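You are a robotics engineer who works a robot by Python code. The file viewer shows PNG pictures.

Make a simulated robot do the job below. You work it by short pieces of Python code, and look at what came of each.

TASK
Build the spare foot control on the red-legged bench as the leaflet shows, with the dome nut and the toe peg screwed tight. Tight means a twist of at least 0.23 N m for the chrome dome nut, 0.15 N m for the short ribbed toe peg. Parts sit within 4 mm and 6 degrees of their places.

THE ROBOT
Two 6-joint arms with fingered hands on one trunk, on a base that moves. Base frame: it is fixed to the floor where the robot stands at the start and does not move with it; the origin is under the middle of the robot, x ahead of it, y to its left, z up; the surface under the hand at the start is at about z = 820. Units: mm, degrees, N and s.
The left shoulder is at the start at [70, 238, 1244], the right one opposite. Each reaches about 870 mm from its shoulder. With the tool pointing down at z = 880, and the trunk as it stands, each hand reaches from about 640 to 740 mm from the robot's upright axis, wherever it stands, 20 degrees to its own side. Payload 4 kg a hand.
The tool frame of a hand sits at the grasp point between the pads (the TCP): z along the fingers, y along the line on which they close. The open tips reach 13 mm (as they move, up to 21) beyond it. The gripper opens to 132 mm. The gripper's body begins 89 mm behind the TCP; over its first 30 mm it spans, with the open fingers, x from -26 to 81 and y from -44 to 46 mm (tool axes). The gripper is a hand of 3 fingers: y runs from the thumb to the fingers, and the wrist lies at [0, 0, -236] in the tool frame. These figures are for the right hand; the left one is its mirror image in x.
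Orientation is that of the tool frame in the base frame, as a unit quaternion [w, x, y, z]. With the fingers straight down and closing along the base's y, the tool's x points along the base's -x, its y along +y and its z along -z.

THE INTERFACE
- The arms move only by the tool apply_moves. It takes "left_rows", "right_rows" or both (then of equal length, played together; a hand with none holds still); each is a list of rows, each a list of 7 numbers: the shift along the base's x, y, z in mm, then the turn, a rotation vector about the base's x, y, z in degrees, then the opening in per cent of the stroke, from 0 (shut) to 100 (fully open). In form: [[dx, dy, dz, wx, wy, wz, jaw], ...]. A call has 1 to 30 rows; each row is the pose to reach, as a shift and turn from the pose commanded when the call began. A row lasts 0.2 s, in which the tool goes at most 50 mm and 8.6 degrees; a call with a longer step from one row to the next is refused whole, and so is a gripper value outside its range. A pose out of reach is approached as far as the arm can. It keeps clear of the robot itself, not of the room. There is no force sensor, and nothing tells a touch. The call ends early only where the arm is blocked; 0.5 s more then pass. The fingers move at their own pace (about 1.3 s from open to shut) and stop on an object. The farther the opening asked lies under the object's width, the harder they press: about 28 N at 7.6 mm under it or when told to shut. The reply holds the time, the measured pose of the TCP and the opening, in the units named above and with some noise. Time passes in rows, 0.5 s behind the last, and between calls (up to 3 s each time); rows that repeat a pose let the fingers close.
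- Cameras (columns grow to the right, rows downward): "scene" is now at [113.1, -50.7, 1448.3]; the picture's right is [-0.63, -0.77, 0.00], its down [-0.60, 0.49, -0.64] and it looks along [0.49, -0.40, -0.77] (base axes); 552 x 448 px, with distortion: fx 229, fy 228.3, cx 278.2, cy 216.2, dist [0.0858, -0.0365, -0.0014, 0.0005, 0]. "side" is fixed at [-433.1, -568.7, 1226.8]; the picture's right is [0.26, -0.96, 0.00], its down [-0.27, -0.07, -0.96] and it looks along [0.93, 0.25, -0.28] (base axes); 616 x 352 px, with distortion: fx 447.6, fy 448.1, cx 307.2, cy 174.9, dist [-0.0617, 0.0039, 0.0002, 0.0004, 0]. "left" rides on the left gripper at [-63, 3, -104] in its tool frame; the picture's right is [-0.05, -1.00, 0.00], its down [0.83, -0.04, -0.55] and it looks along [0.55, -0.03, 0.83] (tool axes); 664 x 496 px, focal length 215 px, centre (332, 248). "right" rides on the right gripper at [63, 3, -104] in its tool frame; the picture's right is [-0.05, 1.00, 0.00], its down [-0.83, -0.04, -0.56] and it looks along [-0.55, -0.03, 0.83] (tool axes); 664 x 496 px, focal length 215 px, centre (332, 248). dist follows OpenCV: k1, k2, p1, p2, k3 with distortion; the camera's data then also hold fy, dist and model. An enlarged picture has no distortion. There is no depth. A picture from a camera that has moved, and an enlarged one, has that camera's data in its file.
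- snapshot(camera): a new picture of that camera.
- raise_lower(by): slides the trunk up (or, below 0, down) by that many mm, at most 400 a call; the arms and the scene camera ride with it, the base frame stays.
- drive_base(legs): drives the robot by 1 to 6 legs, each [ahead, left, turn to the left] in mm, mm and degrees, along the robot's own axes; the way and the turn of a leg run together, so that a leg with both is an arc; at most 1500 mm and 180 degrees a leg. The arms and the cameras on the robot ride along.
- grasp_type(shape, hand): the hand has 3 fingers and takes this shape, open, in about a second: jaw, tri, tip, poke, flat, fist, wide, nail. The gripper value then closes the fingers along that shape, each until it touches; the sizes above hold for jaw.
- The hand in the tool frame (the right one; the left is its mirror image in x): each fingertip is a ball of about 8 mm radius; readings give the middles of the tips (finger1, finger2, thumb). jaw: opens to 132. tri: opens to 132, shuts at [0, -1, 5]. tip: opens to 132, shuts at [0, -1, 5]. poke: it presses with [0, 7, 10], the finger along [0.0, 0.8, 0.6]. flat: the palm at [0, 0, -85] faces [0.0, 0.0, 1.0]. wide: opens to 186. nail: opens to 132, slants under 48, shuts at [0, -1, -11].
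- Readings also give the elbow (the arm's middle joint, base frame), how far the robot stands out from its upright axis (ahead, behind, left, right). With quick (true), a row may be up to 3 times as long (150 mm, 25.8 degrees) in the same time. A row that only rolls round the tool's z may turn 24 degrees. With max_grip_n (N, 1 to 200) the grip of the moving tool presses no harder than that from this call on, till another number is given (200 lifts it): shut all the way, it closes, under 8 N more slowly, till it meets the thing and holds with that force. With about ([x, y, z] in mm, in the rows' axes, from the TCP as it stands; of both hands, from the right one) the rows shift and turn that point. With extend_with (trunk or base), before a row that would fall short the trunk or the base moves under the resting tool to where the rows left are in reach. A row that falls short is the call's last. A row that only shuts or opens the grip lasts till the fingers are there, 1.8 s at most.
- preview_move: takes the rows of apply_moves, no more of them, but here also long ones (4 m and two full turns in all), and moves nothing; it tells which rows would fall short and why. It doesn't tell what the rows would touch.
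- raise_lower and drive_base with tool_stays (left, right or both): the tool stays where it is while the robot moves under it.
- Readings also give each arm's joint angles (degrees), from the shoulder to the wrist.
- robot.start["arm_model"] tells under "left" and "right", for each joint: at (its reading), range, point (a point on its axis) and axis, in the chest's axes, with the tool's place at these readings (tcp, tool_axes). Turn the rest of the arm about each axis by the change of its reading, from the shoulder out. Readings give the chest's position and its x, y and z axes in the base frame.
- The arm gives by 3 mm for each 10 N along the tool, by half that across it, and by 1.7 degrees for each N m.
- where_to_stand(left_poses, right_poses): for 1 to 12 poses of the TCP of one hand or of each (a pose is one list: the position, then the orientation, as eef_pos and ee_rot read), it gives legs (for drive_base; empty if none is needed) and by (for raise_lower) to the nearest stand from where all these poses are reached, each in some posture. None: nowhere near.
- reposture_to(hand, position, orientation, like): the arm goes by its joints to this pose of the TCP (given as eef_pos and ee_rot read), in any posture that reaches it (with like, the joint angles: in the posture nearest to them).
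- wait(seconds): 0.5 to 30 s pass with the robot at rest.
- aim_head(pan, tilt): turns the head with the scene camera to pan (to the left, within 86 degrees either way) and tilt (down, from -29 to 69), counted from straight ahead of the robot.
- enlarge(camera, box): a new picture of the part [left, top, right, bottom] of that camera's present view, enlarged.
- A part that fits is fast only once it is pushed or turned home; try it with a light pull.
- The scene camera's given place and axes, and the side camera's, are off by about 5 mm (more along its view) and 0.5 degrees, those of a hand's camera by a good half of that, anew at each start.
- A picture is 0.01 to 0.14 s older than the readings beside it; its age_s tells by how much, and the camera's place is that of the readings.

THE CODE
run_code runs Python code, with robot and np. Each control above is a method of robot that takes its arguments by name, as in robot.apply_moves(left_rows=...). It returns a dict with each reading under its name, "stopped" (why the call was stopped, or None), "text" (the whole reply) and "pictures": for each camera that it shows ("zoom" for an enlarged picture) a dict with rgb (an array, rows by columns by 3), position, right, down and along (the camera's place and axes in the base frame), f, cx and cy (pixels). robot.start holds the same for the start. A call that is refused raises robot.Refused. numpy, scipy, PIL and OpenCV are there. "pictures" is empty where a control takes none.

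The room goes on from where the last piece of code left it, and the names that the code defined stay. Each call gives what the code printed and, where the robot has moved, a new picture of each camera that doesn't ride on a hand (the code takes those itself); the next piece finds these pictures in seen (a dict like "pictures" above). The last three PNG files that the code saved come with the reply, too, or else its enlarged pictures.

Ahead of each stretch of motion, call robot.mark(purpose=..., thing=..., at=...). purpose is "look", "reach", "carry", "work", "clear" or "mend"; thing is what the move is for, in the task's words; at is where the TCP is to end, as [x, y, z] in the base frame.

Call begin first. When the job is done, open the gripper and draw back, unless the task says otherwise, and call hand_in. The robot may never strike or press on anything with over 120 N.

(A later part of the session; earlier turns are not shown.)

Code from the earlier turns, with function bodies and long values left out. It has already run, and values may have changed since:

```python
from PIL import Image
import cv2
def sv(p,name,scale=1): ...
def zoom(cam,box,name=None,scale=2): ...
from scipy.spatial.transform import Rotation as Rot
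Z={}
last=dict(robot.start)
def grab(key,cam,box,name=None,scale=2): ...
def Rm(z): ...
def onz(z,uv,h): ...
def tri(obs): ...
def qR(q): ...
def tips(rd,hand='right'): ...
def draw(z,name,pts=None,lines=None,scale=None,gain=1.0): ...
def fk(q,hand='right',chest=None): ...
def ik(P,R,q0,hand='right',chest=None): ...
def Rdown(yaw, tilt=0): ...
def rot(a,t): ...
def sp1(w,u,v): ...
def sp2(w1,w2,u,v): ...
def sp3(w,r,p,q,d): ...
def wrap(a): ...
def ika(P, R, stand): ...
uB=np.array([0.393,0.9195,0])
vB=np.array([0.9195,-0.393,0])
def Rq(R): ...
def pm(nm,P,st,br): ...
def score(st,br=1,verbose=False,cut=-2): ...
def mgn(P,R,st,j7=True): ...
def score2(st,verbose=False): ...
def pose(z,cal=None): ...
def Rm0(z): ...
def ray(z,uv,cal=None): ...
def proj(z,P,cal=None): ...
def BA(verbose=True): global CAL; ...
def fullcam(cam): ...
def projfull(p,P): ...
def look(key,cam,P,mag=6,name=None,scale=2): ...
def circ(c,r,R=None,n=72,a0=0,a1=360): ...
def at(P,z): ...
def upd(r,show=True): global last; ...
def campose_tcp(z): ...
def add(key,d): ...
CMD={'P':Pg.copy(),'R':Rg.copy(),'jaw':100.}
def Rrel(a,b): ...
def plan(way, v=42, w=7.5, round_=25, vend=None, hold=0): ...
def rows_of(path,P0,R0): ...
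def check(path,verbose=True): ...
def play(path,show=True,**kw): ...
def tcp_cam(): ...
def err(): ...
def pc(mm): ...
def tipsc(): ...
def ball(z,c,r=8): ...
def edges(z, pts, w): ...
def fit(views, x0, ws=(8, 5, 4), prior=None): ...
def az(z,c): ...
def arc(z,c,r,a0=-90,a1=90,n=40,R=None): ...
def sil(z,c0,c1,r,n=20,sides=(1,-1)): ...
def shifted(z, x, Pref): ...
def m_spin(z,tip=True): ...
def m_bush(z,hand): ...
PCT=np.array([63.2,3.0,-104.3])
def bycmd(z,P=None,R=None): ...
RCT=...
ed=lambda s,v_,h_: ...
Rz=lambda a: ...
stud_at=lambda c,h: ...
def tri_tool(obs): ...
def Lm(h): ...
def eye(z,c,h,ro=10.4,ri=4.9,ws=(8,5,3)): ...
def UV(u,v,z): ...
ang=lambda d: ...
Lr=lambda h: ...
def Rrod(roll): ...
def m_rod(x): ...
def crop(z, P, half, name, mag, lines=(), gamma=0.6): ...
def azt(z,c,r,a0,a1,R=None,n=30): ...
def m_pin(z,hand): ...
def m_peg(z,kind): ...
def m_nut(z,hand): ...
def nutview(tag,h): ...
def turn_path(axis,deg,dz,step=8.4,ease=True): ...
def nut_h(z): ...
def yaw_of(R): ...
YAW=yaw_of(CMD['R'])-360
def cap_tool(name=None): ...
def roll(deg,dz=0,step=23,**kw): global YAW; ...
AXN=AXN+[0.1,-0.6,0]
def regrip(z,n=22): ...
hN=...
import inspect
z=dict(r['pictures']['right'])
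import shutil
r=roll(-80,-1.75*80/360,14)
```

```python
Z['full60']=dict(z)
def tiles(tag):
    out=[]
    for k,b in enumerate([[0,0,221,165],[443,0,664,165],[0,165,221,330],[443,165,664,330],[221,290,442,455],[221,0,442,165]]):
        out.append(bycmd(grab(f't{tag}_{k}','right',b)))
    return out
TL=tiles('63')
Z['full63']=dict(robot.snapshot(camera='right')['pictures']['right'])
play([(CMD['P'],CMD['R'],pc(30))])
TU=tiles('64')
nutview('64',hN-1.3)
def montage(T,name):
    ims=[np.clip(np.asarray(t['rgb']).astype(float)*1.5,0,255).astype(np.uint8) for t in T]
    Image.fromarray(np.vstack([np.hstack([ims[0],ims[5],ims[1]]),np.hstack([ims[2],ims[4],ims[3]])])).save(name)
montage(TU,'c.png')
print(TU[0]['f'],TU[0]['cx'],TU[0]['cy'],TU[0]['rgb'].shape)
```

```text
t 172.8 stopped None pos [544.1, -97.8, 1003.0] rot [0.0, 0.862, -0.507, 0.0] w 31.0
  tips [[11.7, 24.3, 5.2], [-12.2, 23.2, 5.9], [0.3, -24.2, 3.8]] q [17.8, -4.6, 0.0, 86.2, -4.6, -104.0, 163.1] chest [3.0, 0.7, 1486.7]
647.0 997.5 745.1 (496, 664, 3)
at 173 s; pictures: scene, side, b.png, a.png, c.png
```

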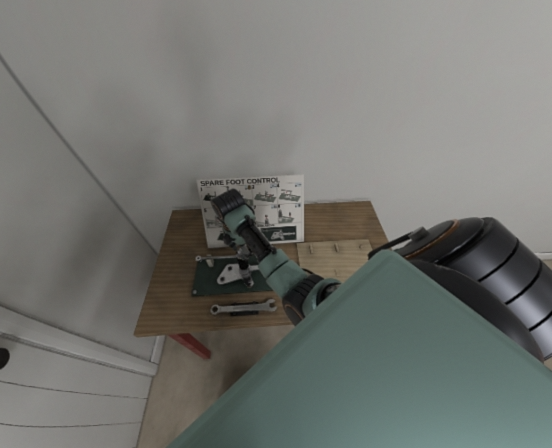

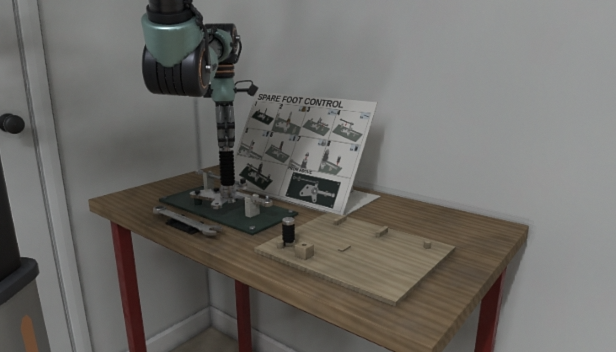

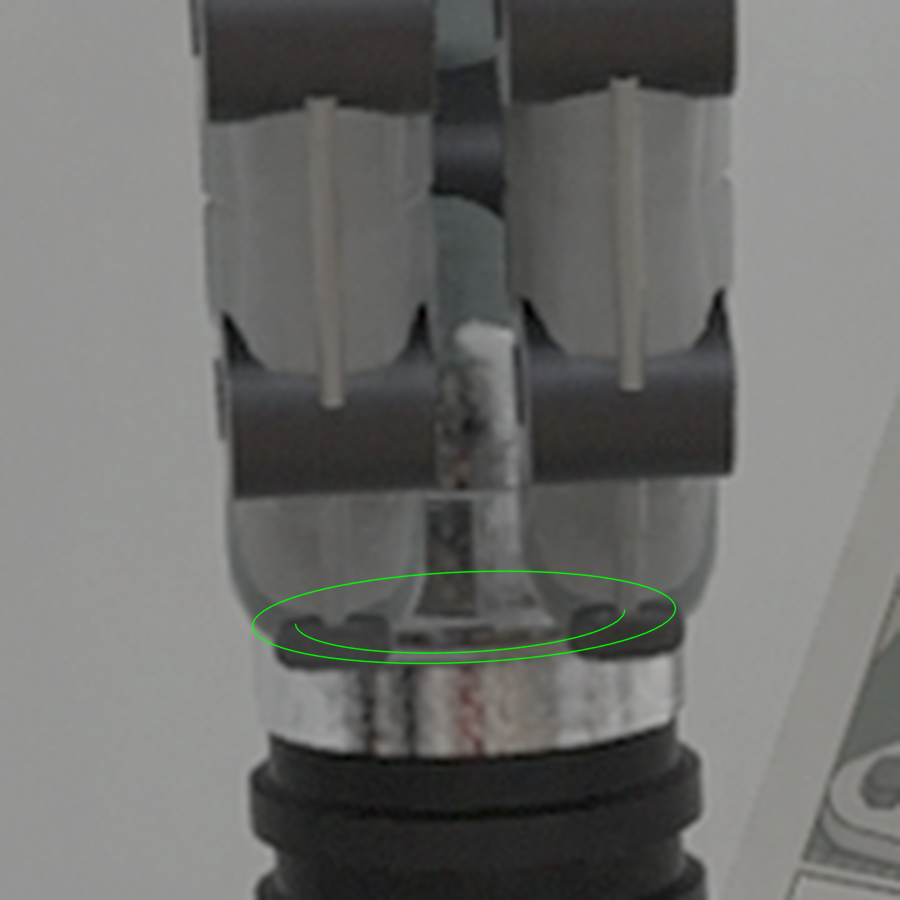

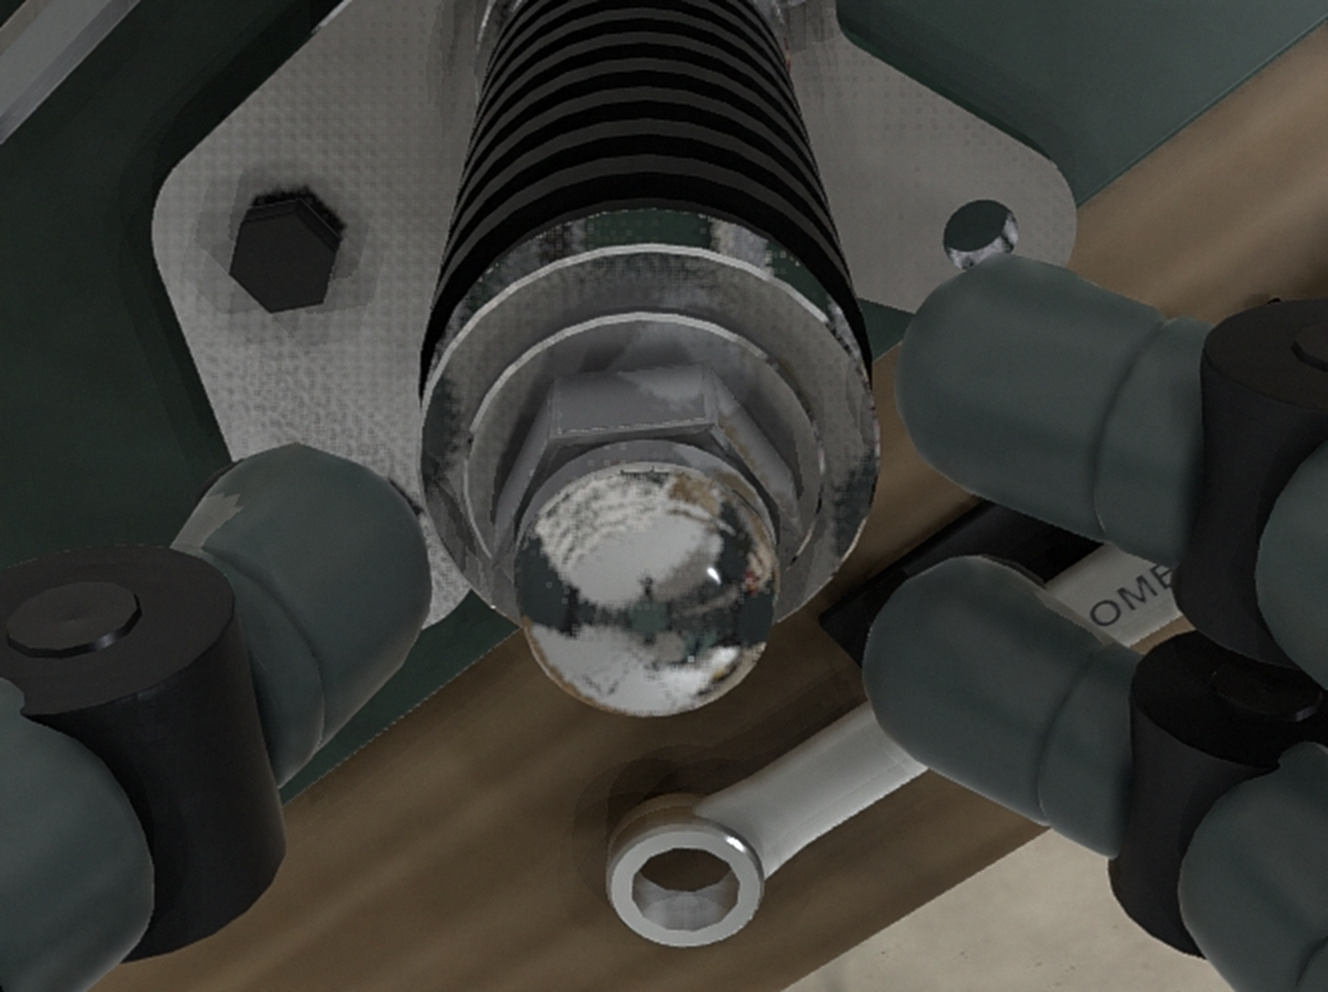

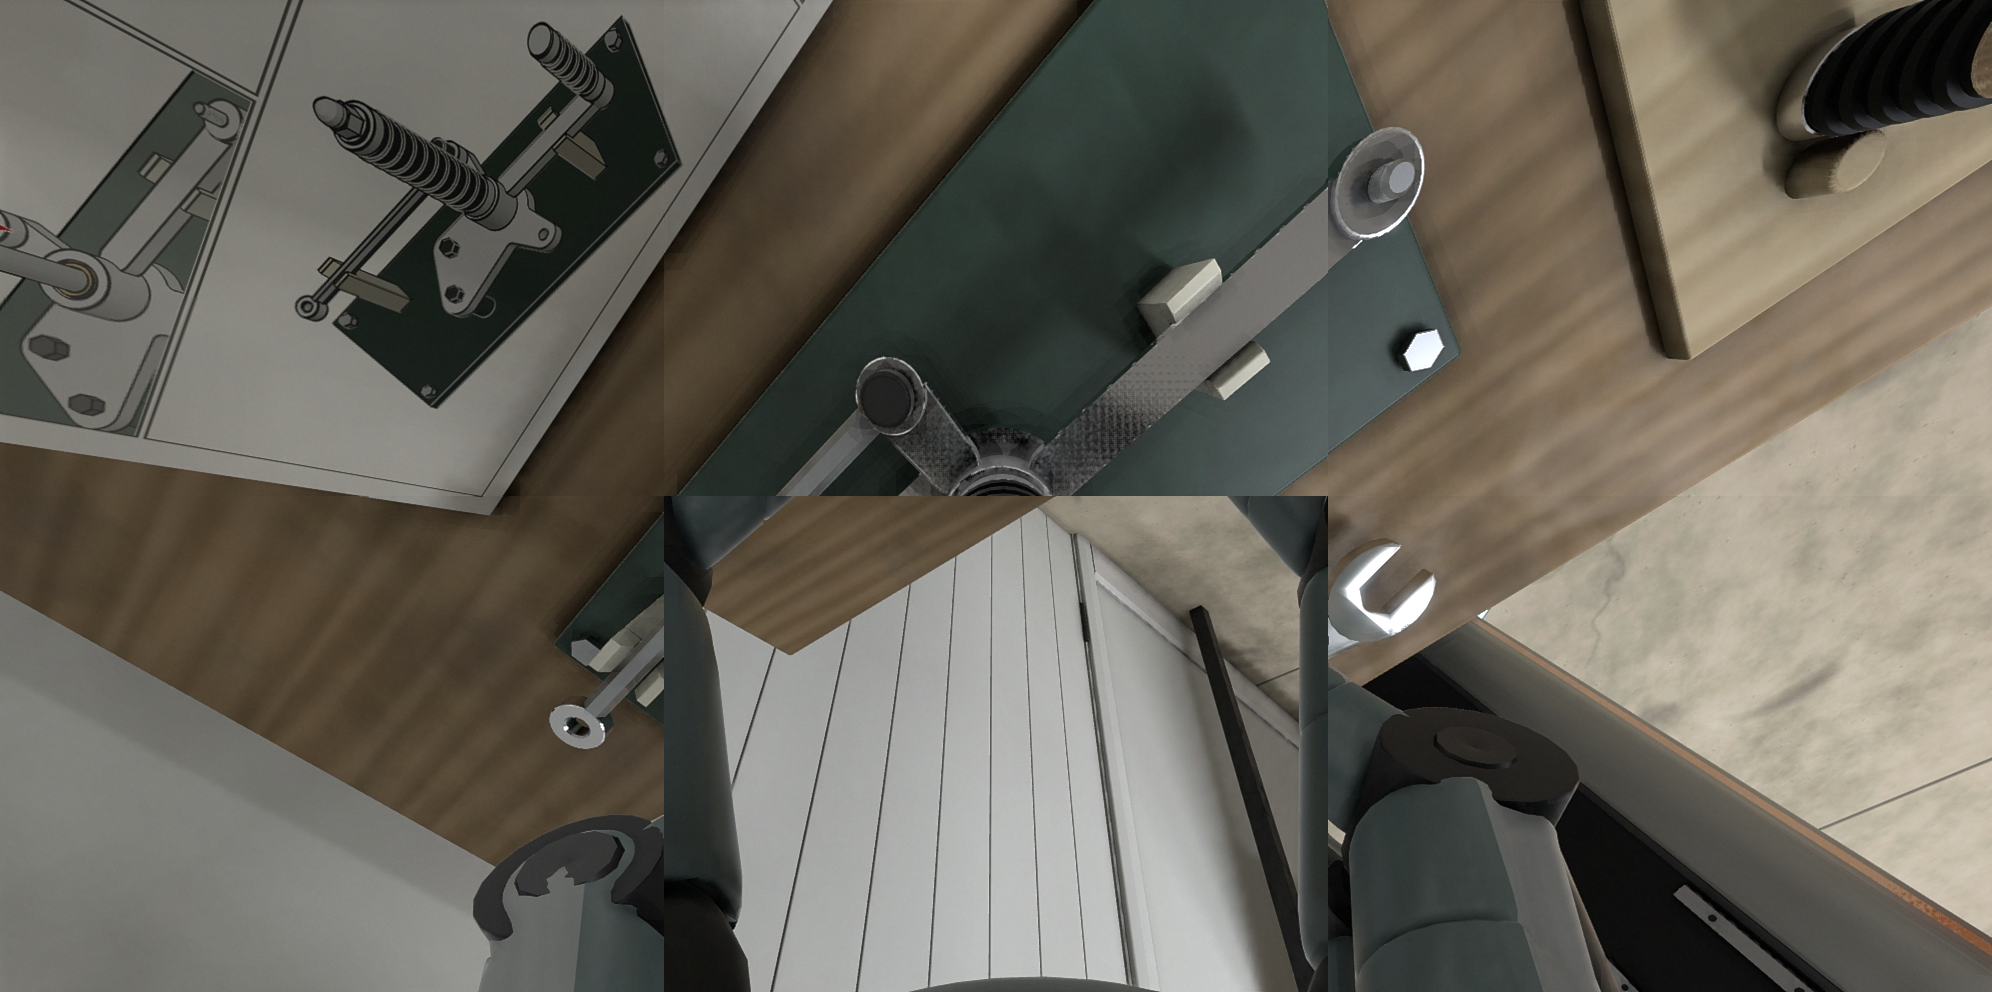

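```python
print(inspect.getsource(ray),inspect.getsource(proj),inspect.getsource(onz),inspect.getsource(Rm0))
from scipy.optimize import least_squares
def cast(o,d):
    # rough scene: leaflet plane, bench top, floor
    best=None
    A=UV(0,674,822);B=UV(0,820,1088);n=np.cross(np.r_[uB[:2],0],B-A);n/=np.linalg.norm(n)
    t=(A-o)@n/(d@n)
    if t>0:
        P=o+t*d;u=P[:2]@uB[:2]
        if -130<u<287 and 822<P[2]<1088: return P,'leaf'
    if d[2]<0:
        P=o+d*(824-o[2])/d[2];u,v=P[:2]@uB[:2],P[:2]@vB[:2]
        if 395<v<900 and -520<u<400: return P,'bench'
        return o+d*min((0-o[2])/d[2],1200),'far'
    return o+d*1200,'far'
def posediff(TA,TB,verbose=True):
    rows=[]
    for a,b in zip(TA,TB):
        ga=cv2.cvtColor(np.asarray(a['rgb']),cv2.COLOR_RGB2GRAY);gb=cv2.cvtColor(np.asarray(b['rgb']),cv2.COLOR_RGB2GRAY)
        ga=cv2.GaussianBlur(ga,(0,0),0.8);gb=cv2.GaussianBlur(gb,(0,0),0.8)
        p=cv2.goodFeaturesToTrack(ga,120,0.02,12)
        if p is None: continue
        q,s,e=cv2.calcOpticalFlowPyrLK(ga,gb,p,None,winSize=(25,25),maxLevel=3);p2,s2,_=cv2.calcOpticalFlowPyrLK(gb,ga,q,None,winSize=(25,25),maxLevel=3)
        R=a['_R'];o=np.array(a['position'])
        for x,y,x2,ok in zip(p[:,0],q[:,0],p2[:,0],(s[:,0]&s2[:,0])):
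            if not ok or np.linalg.norm(x-x2)>0.3: continue
            n0=np.array([(x[0]-a['cx'])/a['f'],(x[1]-a['cy'])/a['f'],1]);n1=np.array([(y[0]-b['cx'])/b['f'],(y[1]-b['cy'])/b['f']])
            if n0[1]>-0.25 and abs(n0[0])<1.1 and not(abs(n0[0])<0.35 and 0.3<n0[1]<0.85): continue
            if n0[1]>0.0 and abs(n0[0])>=1.1 and n0[0]>0: continue
            d=R@n0;d/=np.linalg.norm(d);P,k=cast(o,d);rows.append((P,n1,k,R,o))
    P=np.array([r[0] for r in rows]);N=np.array([r[1] for r in rows]);R=rows[0][3];o=rows[0][4];T=o-R@RCT.T@PCT
    def res(x):
        dR=Rot.from_rotvec(np.radians(x[3:])).as_matrix();o2=T+x[:3]+dR@(o-T);c=(P-o2)@(dR@R)
        return ((c[:,:2]/c[:,2:]-N)*647).ravel()
    s=least_squares(res,np.zeros(6),loss='cauchy',f_scale=0.3);r=res(s.x).reshape(-1,2);inl=np.linalg.norm(r,axis=1)<0.8
    if verbose: print('n',len(rows),'inliers',inl.sum(),{k:sum(1 for x,i in zip(rows,inl) if x[2]==k and i) for k in ['leaf','bench','far']},'shift',s.x[:3],'rot',s.x[3:])
    return s.x
x=posediff(TU,TL)
zz=Z['r64']
for uv in [(555,431),(716,421)]:
    P=onz(zz,uv,989.2+11.5);print(P)
A=onz(zz,(555,431),1000.7);B=onz(zz,(716,421),1000.7);t=CMD['R'].T@(B-A);print('flat in tool',t,np.degrees(np.arctan2(t[0],t[1])))
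zz=Z['r60']
```

```text
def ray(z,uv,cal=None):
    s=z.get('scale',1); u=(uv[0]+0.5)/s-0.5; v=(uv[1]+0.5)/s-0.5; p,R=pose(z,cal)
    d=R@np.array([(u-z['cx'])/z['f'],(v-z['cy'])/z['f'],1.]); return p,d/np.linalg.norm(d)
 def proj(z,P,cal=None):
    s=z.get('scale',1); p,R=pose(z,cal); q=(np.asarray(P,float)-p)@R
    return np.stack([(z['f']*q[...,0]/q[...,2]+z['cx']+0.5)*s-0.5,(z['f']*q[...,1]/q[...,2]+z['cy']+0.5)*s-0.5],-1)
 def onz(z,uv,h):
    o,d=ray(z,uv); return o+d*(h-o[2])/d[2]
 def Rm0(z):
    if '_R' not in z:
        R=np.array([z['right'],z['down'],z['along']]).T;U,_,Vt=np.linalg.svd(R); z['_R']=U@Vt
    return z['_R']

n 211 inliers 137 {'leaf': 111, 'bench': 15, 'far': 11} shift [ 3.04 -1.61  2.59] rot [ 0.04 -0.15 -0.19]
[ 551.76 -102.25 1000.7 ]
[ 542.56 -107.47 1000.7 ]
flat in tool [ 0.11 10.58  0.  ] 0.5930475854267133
at 173 s; pictures: none, as the robot has not moved
```

```python
hN=989.2
robot.mark(purpose='work',thing='dome nut',at=[float(AXN[0]),float(AXN[1]),float(hN+12.8)])
roll(30,hN+12.8-CMD['P'][2],show=False)
regrip(hN+12.8,200)
T0=tiles('65');nutview('65',hN);shutil.copy('a.png','c.png');R0_=CMD['R'].copy()
print(last['right_fingertips'],last['right_joint angles'],last['right_ee_rot'],last['right_eef_pos'])
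def posediff2(TA,TB,dyaw):
    # as posediff, with the commanded roll dyaw (about the vertical through the TCP) as the start for tracking
    rows=[]
    for a,b in zip(TA,TB):
        ga=cv2.GaussianBlur(cv2.cvtColor(np.asarray(a['rgb']),cv2.COLOR_RGB2GRAY),(0,0),0.8);gb=cv2.GaussianBlur(cv2.cvtColor(np.asarray(b['rgb']),cv2.COLOR_RGB2GRAY),(0,0),0.8)
        H,W=ga.shape;R=a['_R'];o=np.array(a['position']);Rb=b['_R'];ob=np.array(b['position'])
        # warp b into a's view through the rough scene
        gx,gy=np.meshgrid(np.linspace(0,W-1,42),np.linspace(0,H-1,32));mp=np.zeros(gx.shape+(2,),np.float32)
        def tob(x):
            d=R@np.array([(x[0]-a['cx'])/a['f'],(x[1]-a['cy'])/a['f'],1]);d/=np.linalg.norm(d);P,k=cast(o,d);c=(P-ob)@Rb
            return P,k,np.array([b['f']*c[0]/c[2]+b['cx'],b['f']*c[1]/c[2]+b['cy']])
        for i in range(32):
            for j in range(42): mp[i,j]=tob((gx[i,j],gy[i,j]))[2]
        from scipy.ndimage import map_coordinates
        yy,xx=np.mgrid[0:H,0:W];co=[yy*31/(H-1),xx*41/(W-1)]
        mx=map_coordinates(mp[...,0],co,order=1).astype(np.float32);my=map_coordinates(mp[...,1],co,order=1).astype(np.float32)
        gw=cv2.remap(gb,mx,my,cv2.INTER_CUBIC);valid=cv2.erode(((mx>0)&(mx<W-1)&(my>0)&(my<H-1)).astype(np.uint8),np.ones((31,31),np.uint8))
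        p=cv2.goodFeaturesToTrack(ga,120,0.02,12,mask=valid)
        if p is None: continue
        q,s,e=cv2.calcOpticalFlowPyrLK(ga,gw,p,None,winSize=(25,25),maxLevel=2);p2,s2,_=cv2.calcOpticalFlowPyrLK(gw,ga,q,None,winSize=(25,25),maxLevel=2)
        for x,y,x2,ok in zip(p[:,0],q[:,0],p2[:,0],(s[:,0]&s2[:,0])):
            if not ok or np.linalg.norm(x-x2)>0.3: continue
            n0=np.array([(x[0]-a['cx'])/a['f'],(x[1]-a['cy'])/a['f']])
            if n0[1]>-0.25 and abs(n0[0])<1.1 and not(abs(n0[0])<0.35 and 0.3<n0[1]<0.85): continue
            if n0[1]>0.0 and n0[0]>=1.1: continue
            yb=np.array([map_coordinates(mx,[[y[1]],[y[0]]],order=1)[0],map_coordinates(my,[[y[1]],[y[0]]],order=1)[0]])
            P,k,_=tob(x);rows.append((P,np.array([(yb[0]-b['cx'])/b['f'],(yb[1]-b['cy'])/b['f']]),k))
    P=np.array([r[0] for r in rows]);N=np.array([r[1] for r in rows]);R=TB[0]['_R'];o=np.array(TB[0]['position']);T=o-R@RCT.T@PCT
    def res(x):
        dR=Rot.from_rotvec(np.radians(x[3:])).as_matrix();o2=T+x[:3]+dR@(o-T);c=(P-o2)@(dR@R)
        return ((c[:,:2]/c[:,2:]-N)*647).ravel()
    s=least_squares(res,np.zeros(6),loss='cauchy',f_scale=0.3);inl=np.linalg.norm(res(s.x).reshape(-1,2),axis=1)<0.8
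    print('n',len(rows),'inliers',inl.sum(),{k:sum(1 for x,i in zip(rows,inl) if x[2]==k and i) for k in ['leaf','bench','far']},'shift',s.x[:3],'rot',s.x[3:],'-> N m',round(s.x[5]/1.7,2))
    return s.x
roll(-7,0,4)
T1=tiles('66');nutview('66',hN)
x=posediff2(T0,T1,-7)
```

```text
[[11.9, 11.7, 4.8], [-12.4, 9.9, 4.9], [0.1, -15.1, 3.9]] [18.0, -4.9, 0.0, 86.0, -5.0, -104.1, 133.0] [0.003, 0.964, -0.267, -0.001] [544.5, -97.6, 1003.2]
t 176.4 stopped None pos [543.7, -95.8, 1003.0] rot [0.001, 0.947, -0.322, 0.001] w 9.5
  tips [[12.2, 11.4, 5.1], [-11.6, 9.1, 5.1], [0.2, -13.3, 4.1]] q [17.8, -4.8, 0.0, 86.2, -4.9, -103.9, 139.8] chest [2.1, 0.9, 1488.4]
n 150 inliers 56 {'leaf': 0, 'bench': 26, 'far': 30} shift [ 0.38 -1.08  0.07] rot [ 0.33 -0.33  0.25] -> N m 0.15
at 176 s; pictures: scene, side, c.png, b.png, a.png
```

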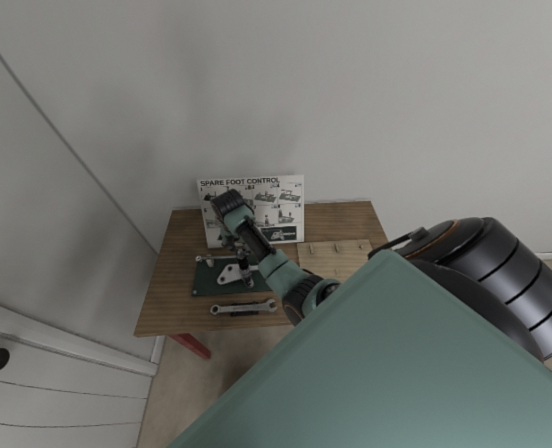

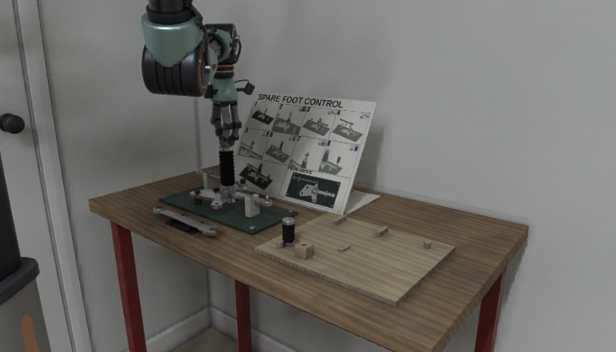

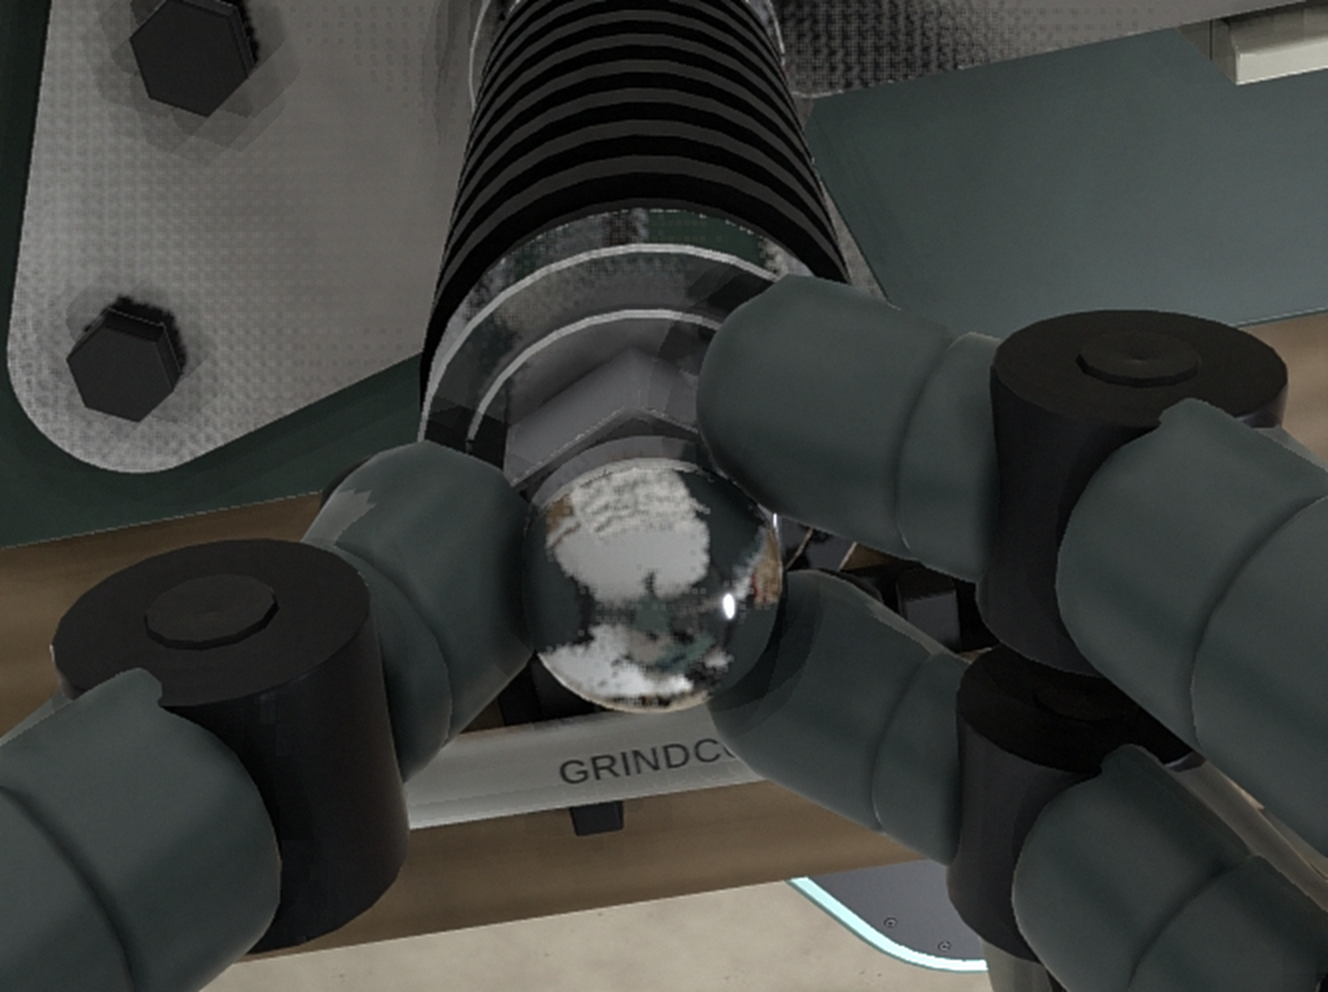

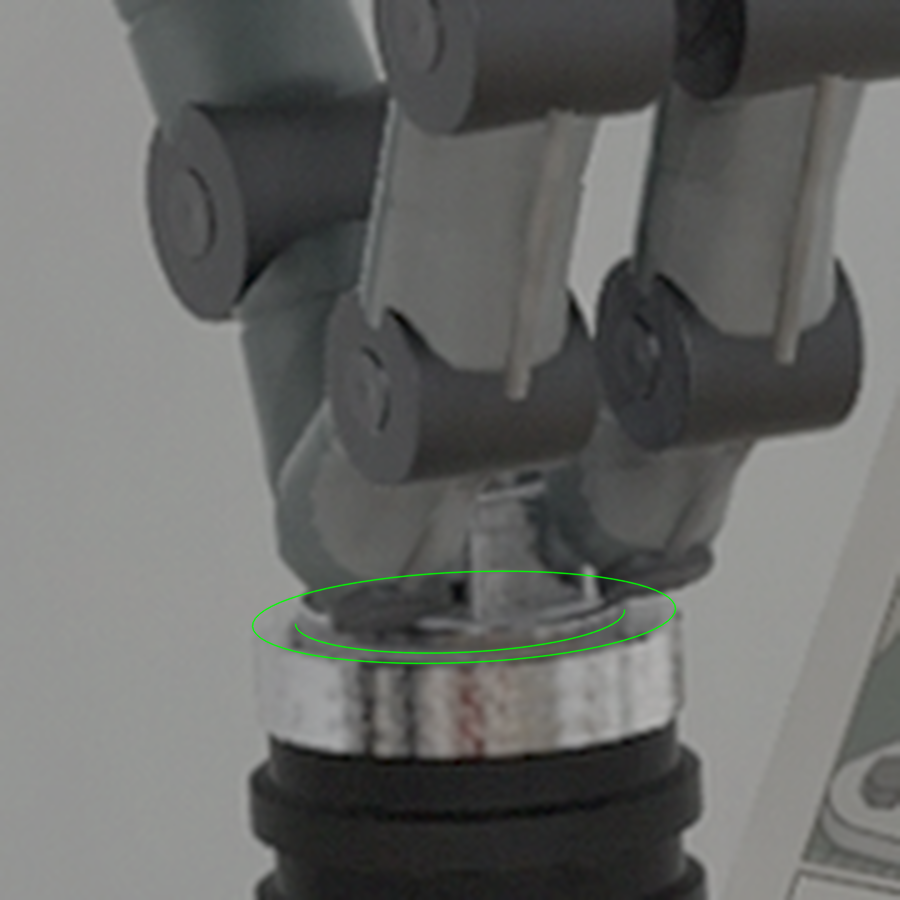

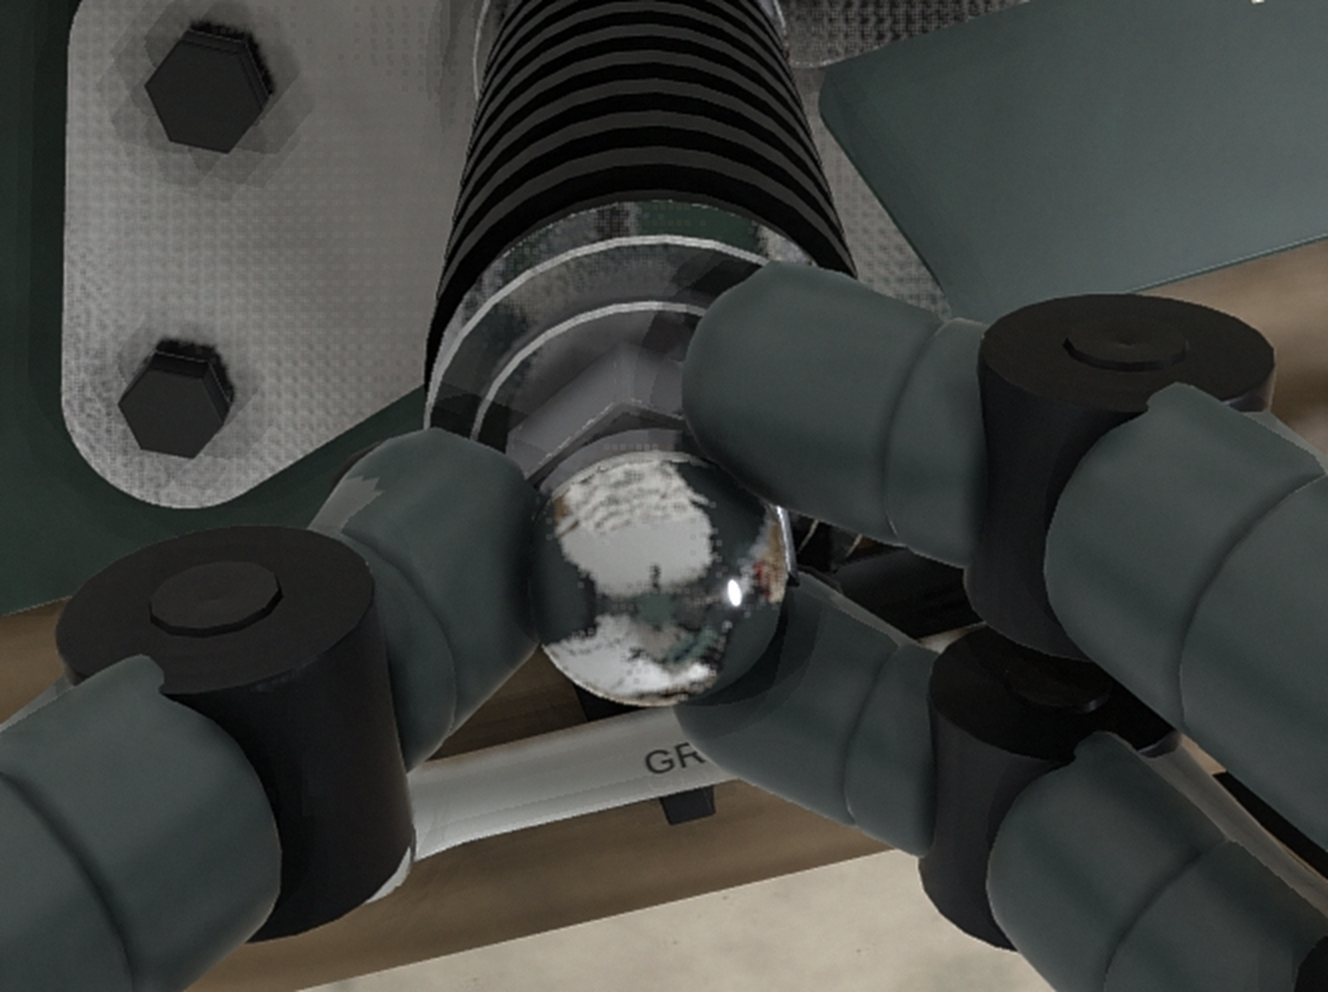

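```python
T1b=tiles('67');x=posediff(T1,T1b)
r=roll(-7,0,7)
T2=tiles('68');nutview('68',hN)
x=posediff2(T0,T2,-14)
montage(T2,'c.png')
print(last['right_ee_rot'],yaw_of(Rot.from_quat(np.roll(last['right_ee_rot'],-1)).as_matrix()),YAW)
```

```text
n 284 inliers 281 {'leaf': 26, 'bench': 196, 'far': 59} shift [ 0.    0.01 -0.  ] rot [-0.  0. -0.]
t 177.2 stopped None pos [544.5, -96.2, 1004.7] rot [0.0, 0.925, -0.379, 0.001] w 9.6
  tips [[12.2, 11.4, 5.1], [-11.6, 9.1, 5.1], [0.0, -14.4, 3.1]] q [18.0, -4.7, 0.0, 86.3, -4.6, -104.2, 146.7] chest [2.0, 2.7, 1486.3]
n 86 inliers 14 {'leaf': 0, 'bench': 5, 'far': 9} shift [-0.8  -2.55  3.18] rot [ 0.42 -0.63 -0.04] -> N m -0.02
[0.0, 0.925, -0.379, 0.001] 135.4392176966719 -225.01398972852564
at 177 s; pictures: scene, side, b.png, a.png, c.png
```

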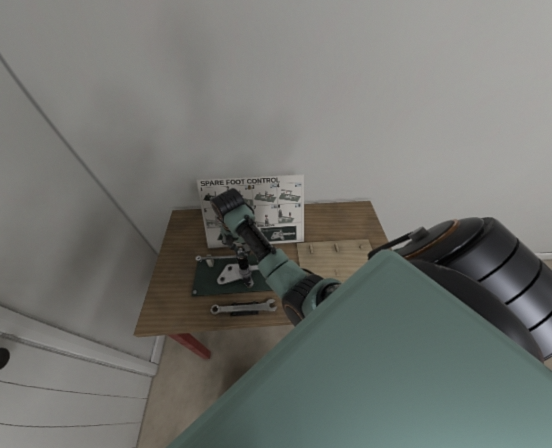

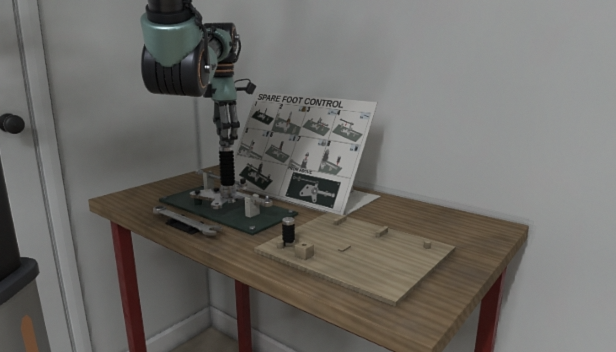

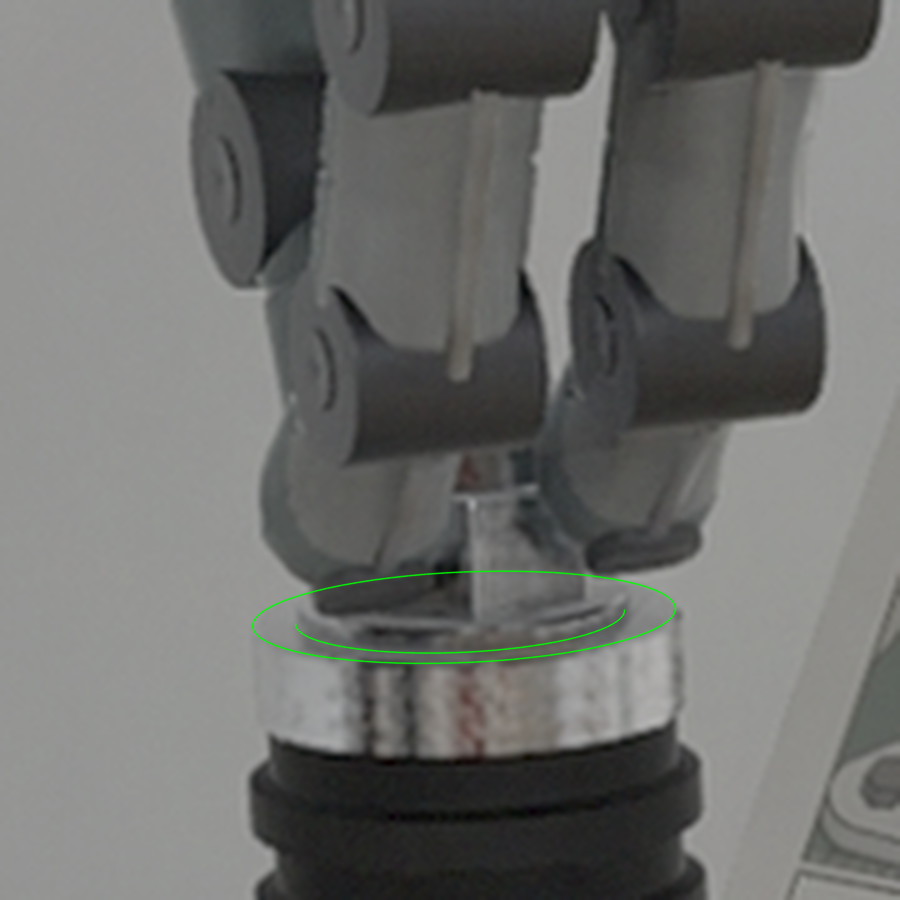

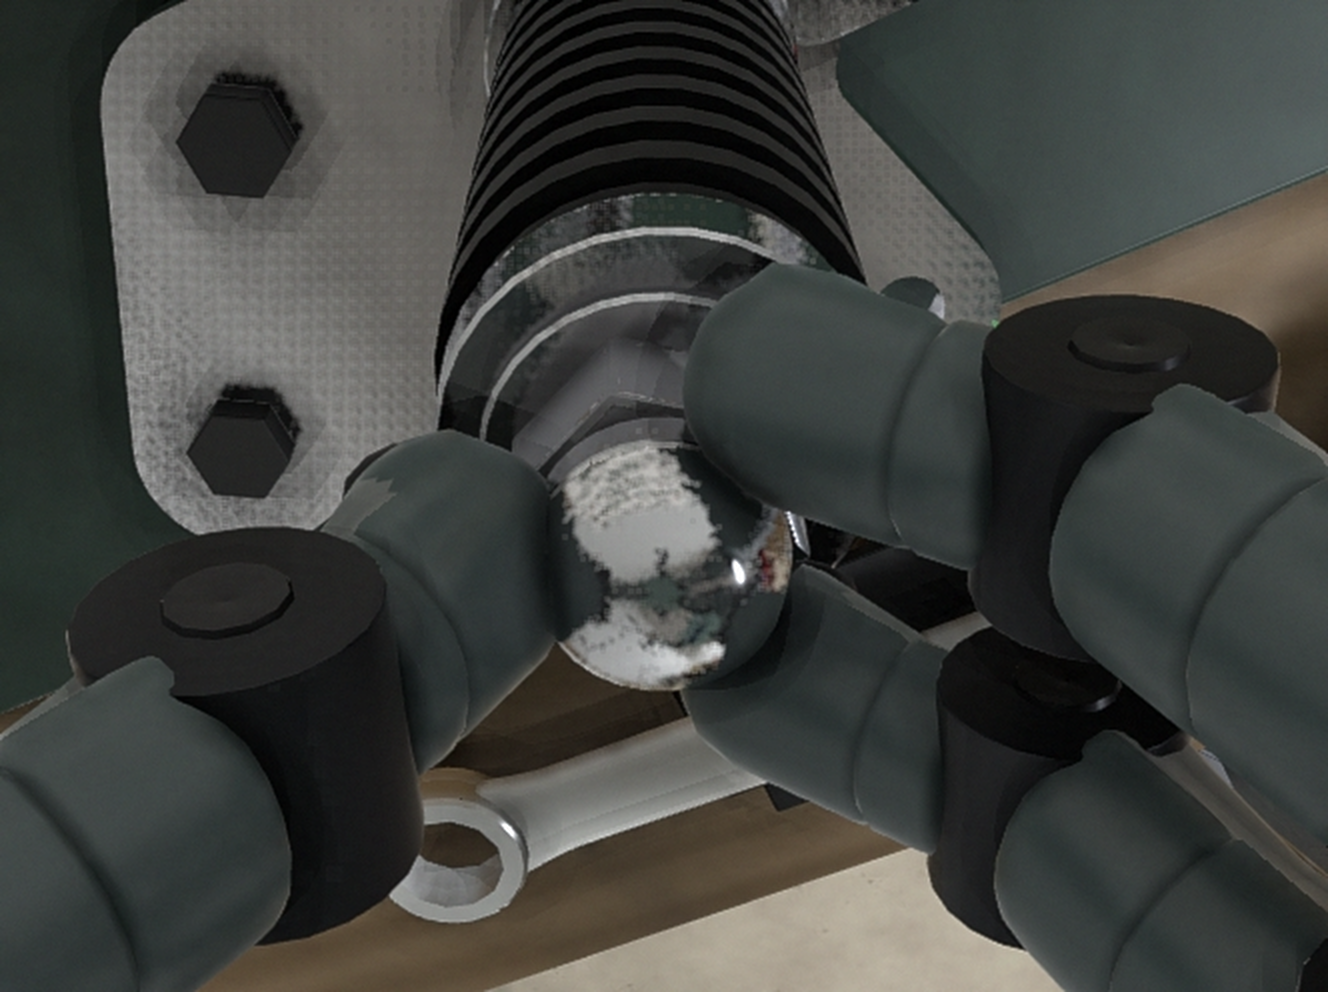

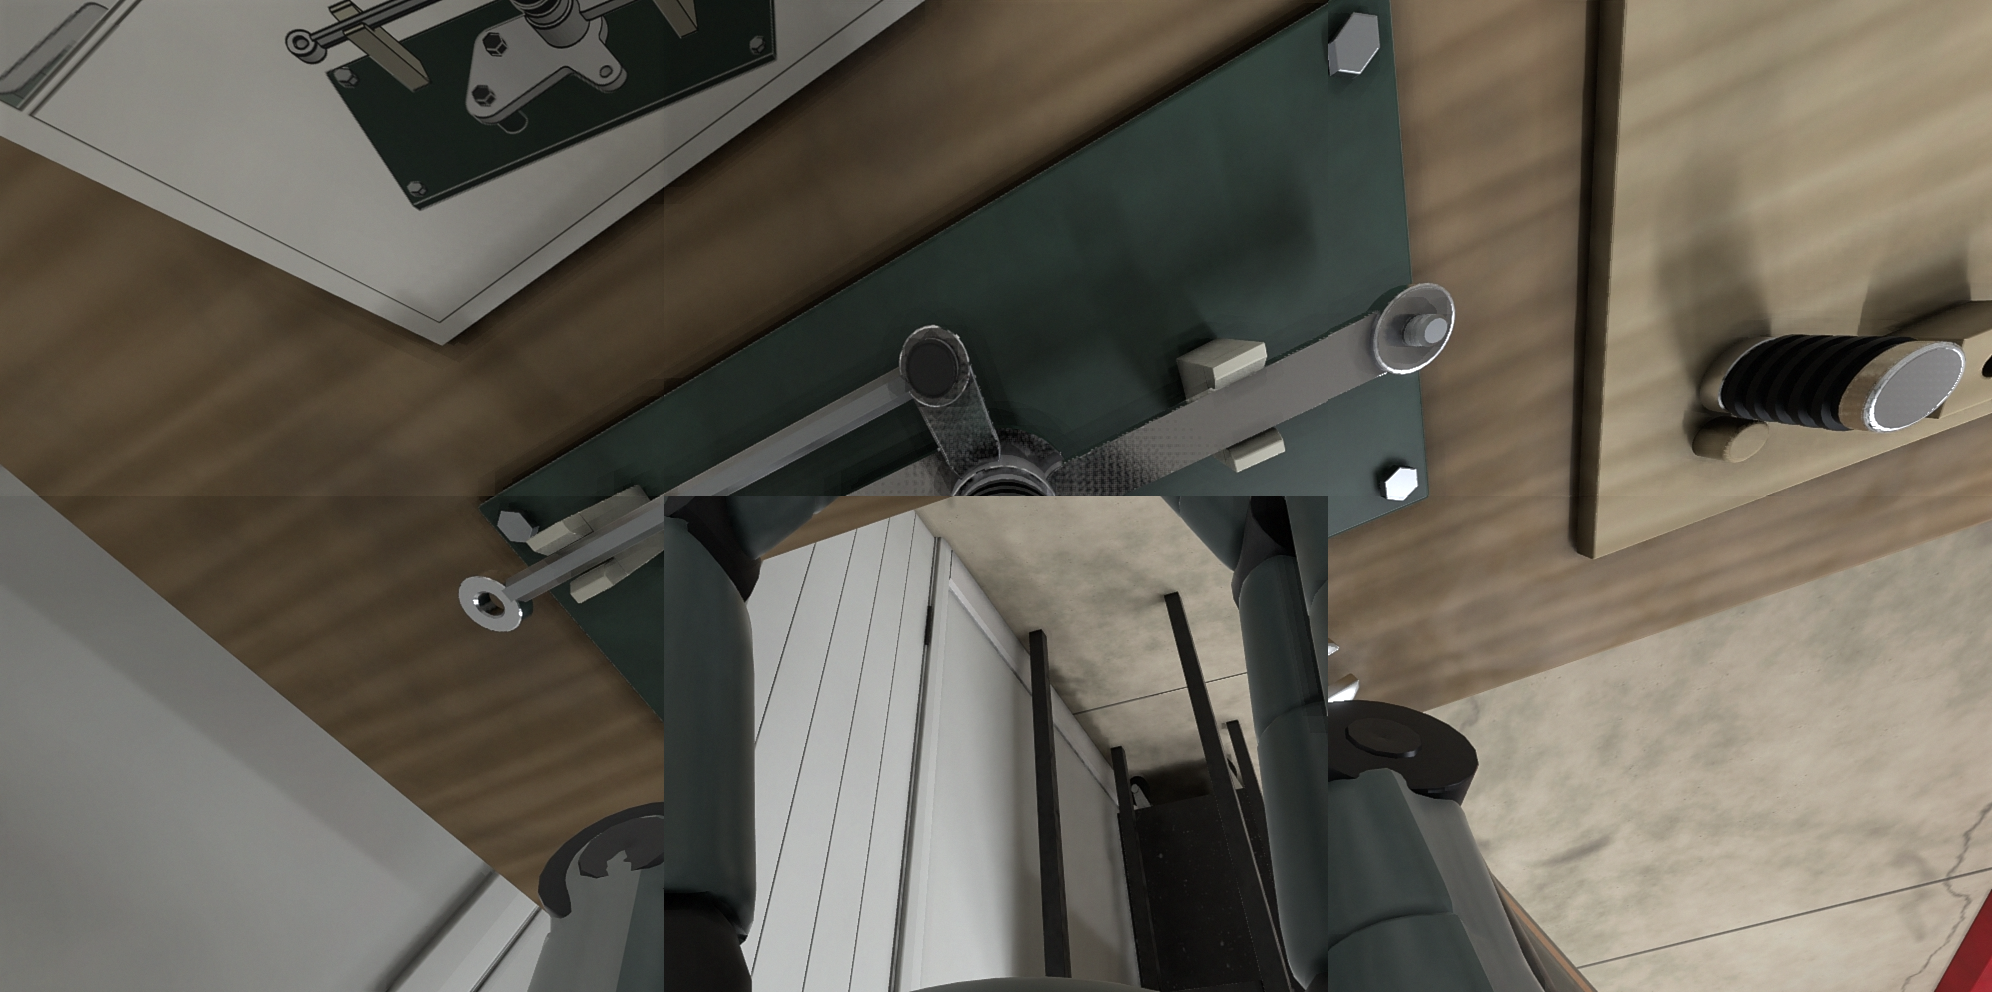

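```python
qL=np.array(last['right_joint angles'])
robot.mark(purpose='clear',thing='dome nut',at=[float(v) for v in CMD['P']])
play([(CMD['P'],CMD['R'],pc(36))])
T3=tiles('69');nutview('69',hN)
x=posediff(T3,T2)
print(qL-np.array(last['right_joint angles']),yaw_of(Rot.from_quat(np.roll(last['right_ee_rot'],-1)).as_matrix()))
```

```text
t 178.5 stopped None pos [543.3, -97.9, 1003.4] rot [0.001, 0.924, -0.383, -0.002] w 36.8
  tips [[11.7, 25.4, 5.1], [-12.2, 26.7, 5.1], [-0.3, -28.5, 3.5]] q [17.9, -4.7, 0.0, 86.1, -4.6, -104.2, 147.2] chest [2.2, 2.0, 1487.4]
n 238 inliers 148 {'leaf': 52, 'bench': 80, 'far': 16} shift [1.66 0.89 1.73] rot [-0.11 -0.36  0.5 ]
[ 0.1  0.   0.   0.2  0.   0.  -0.5] 134.9714912547224
at 179 s; pictures: scene, side, b.png, a.png
```

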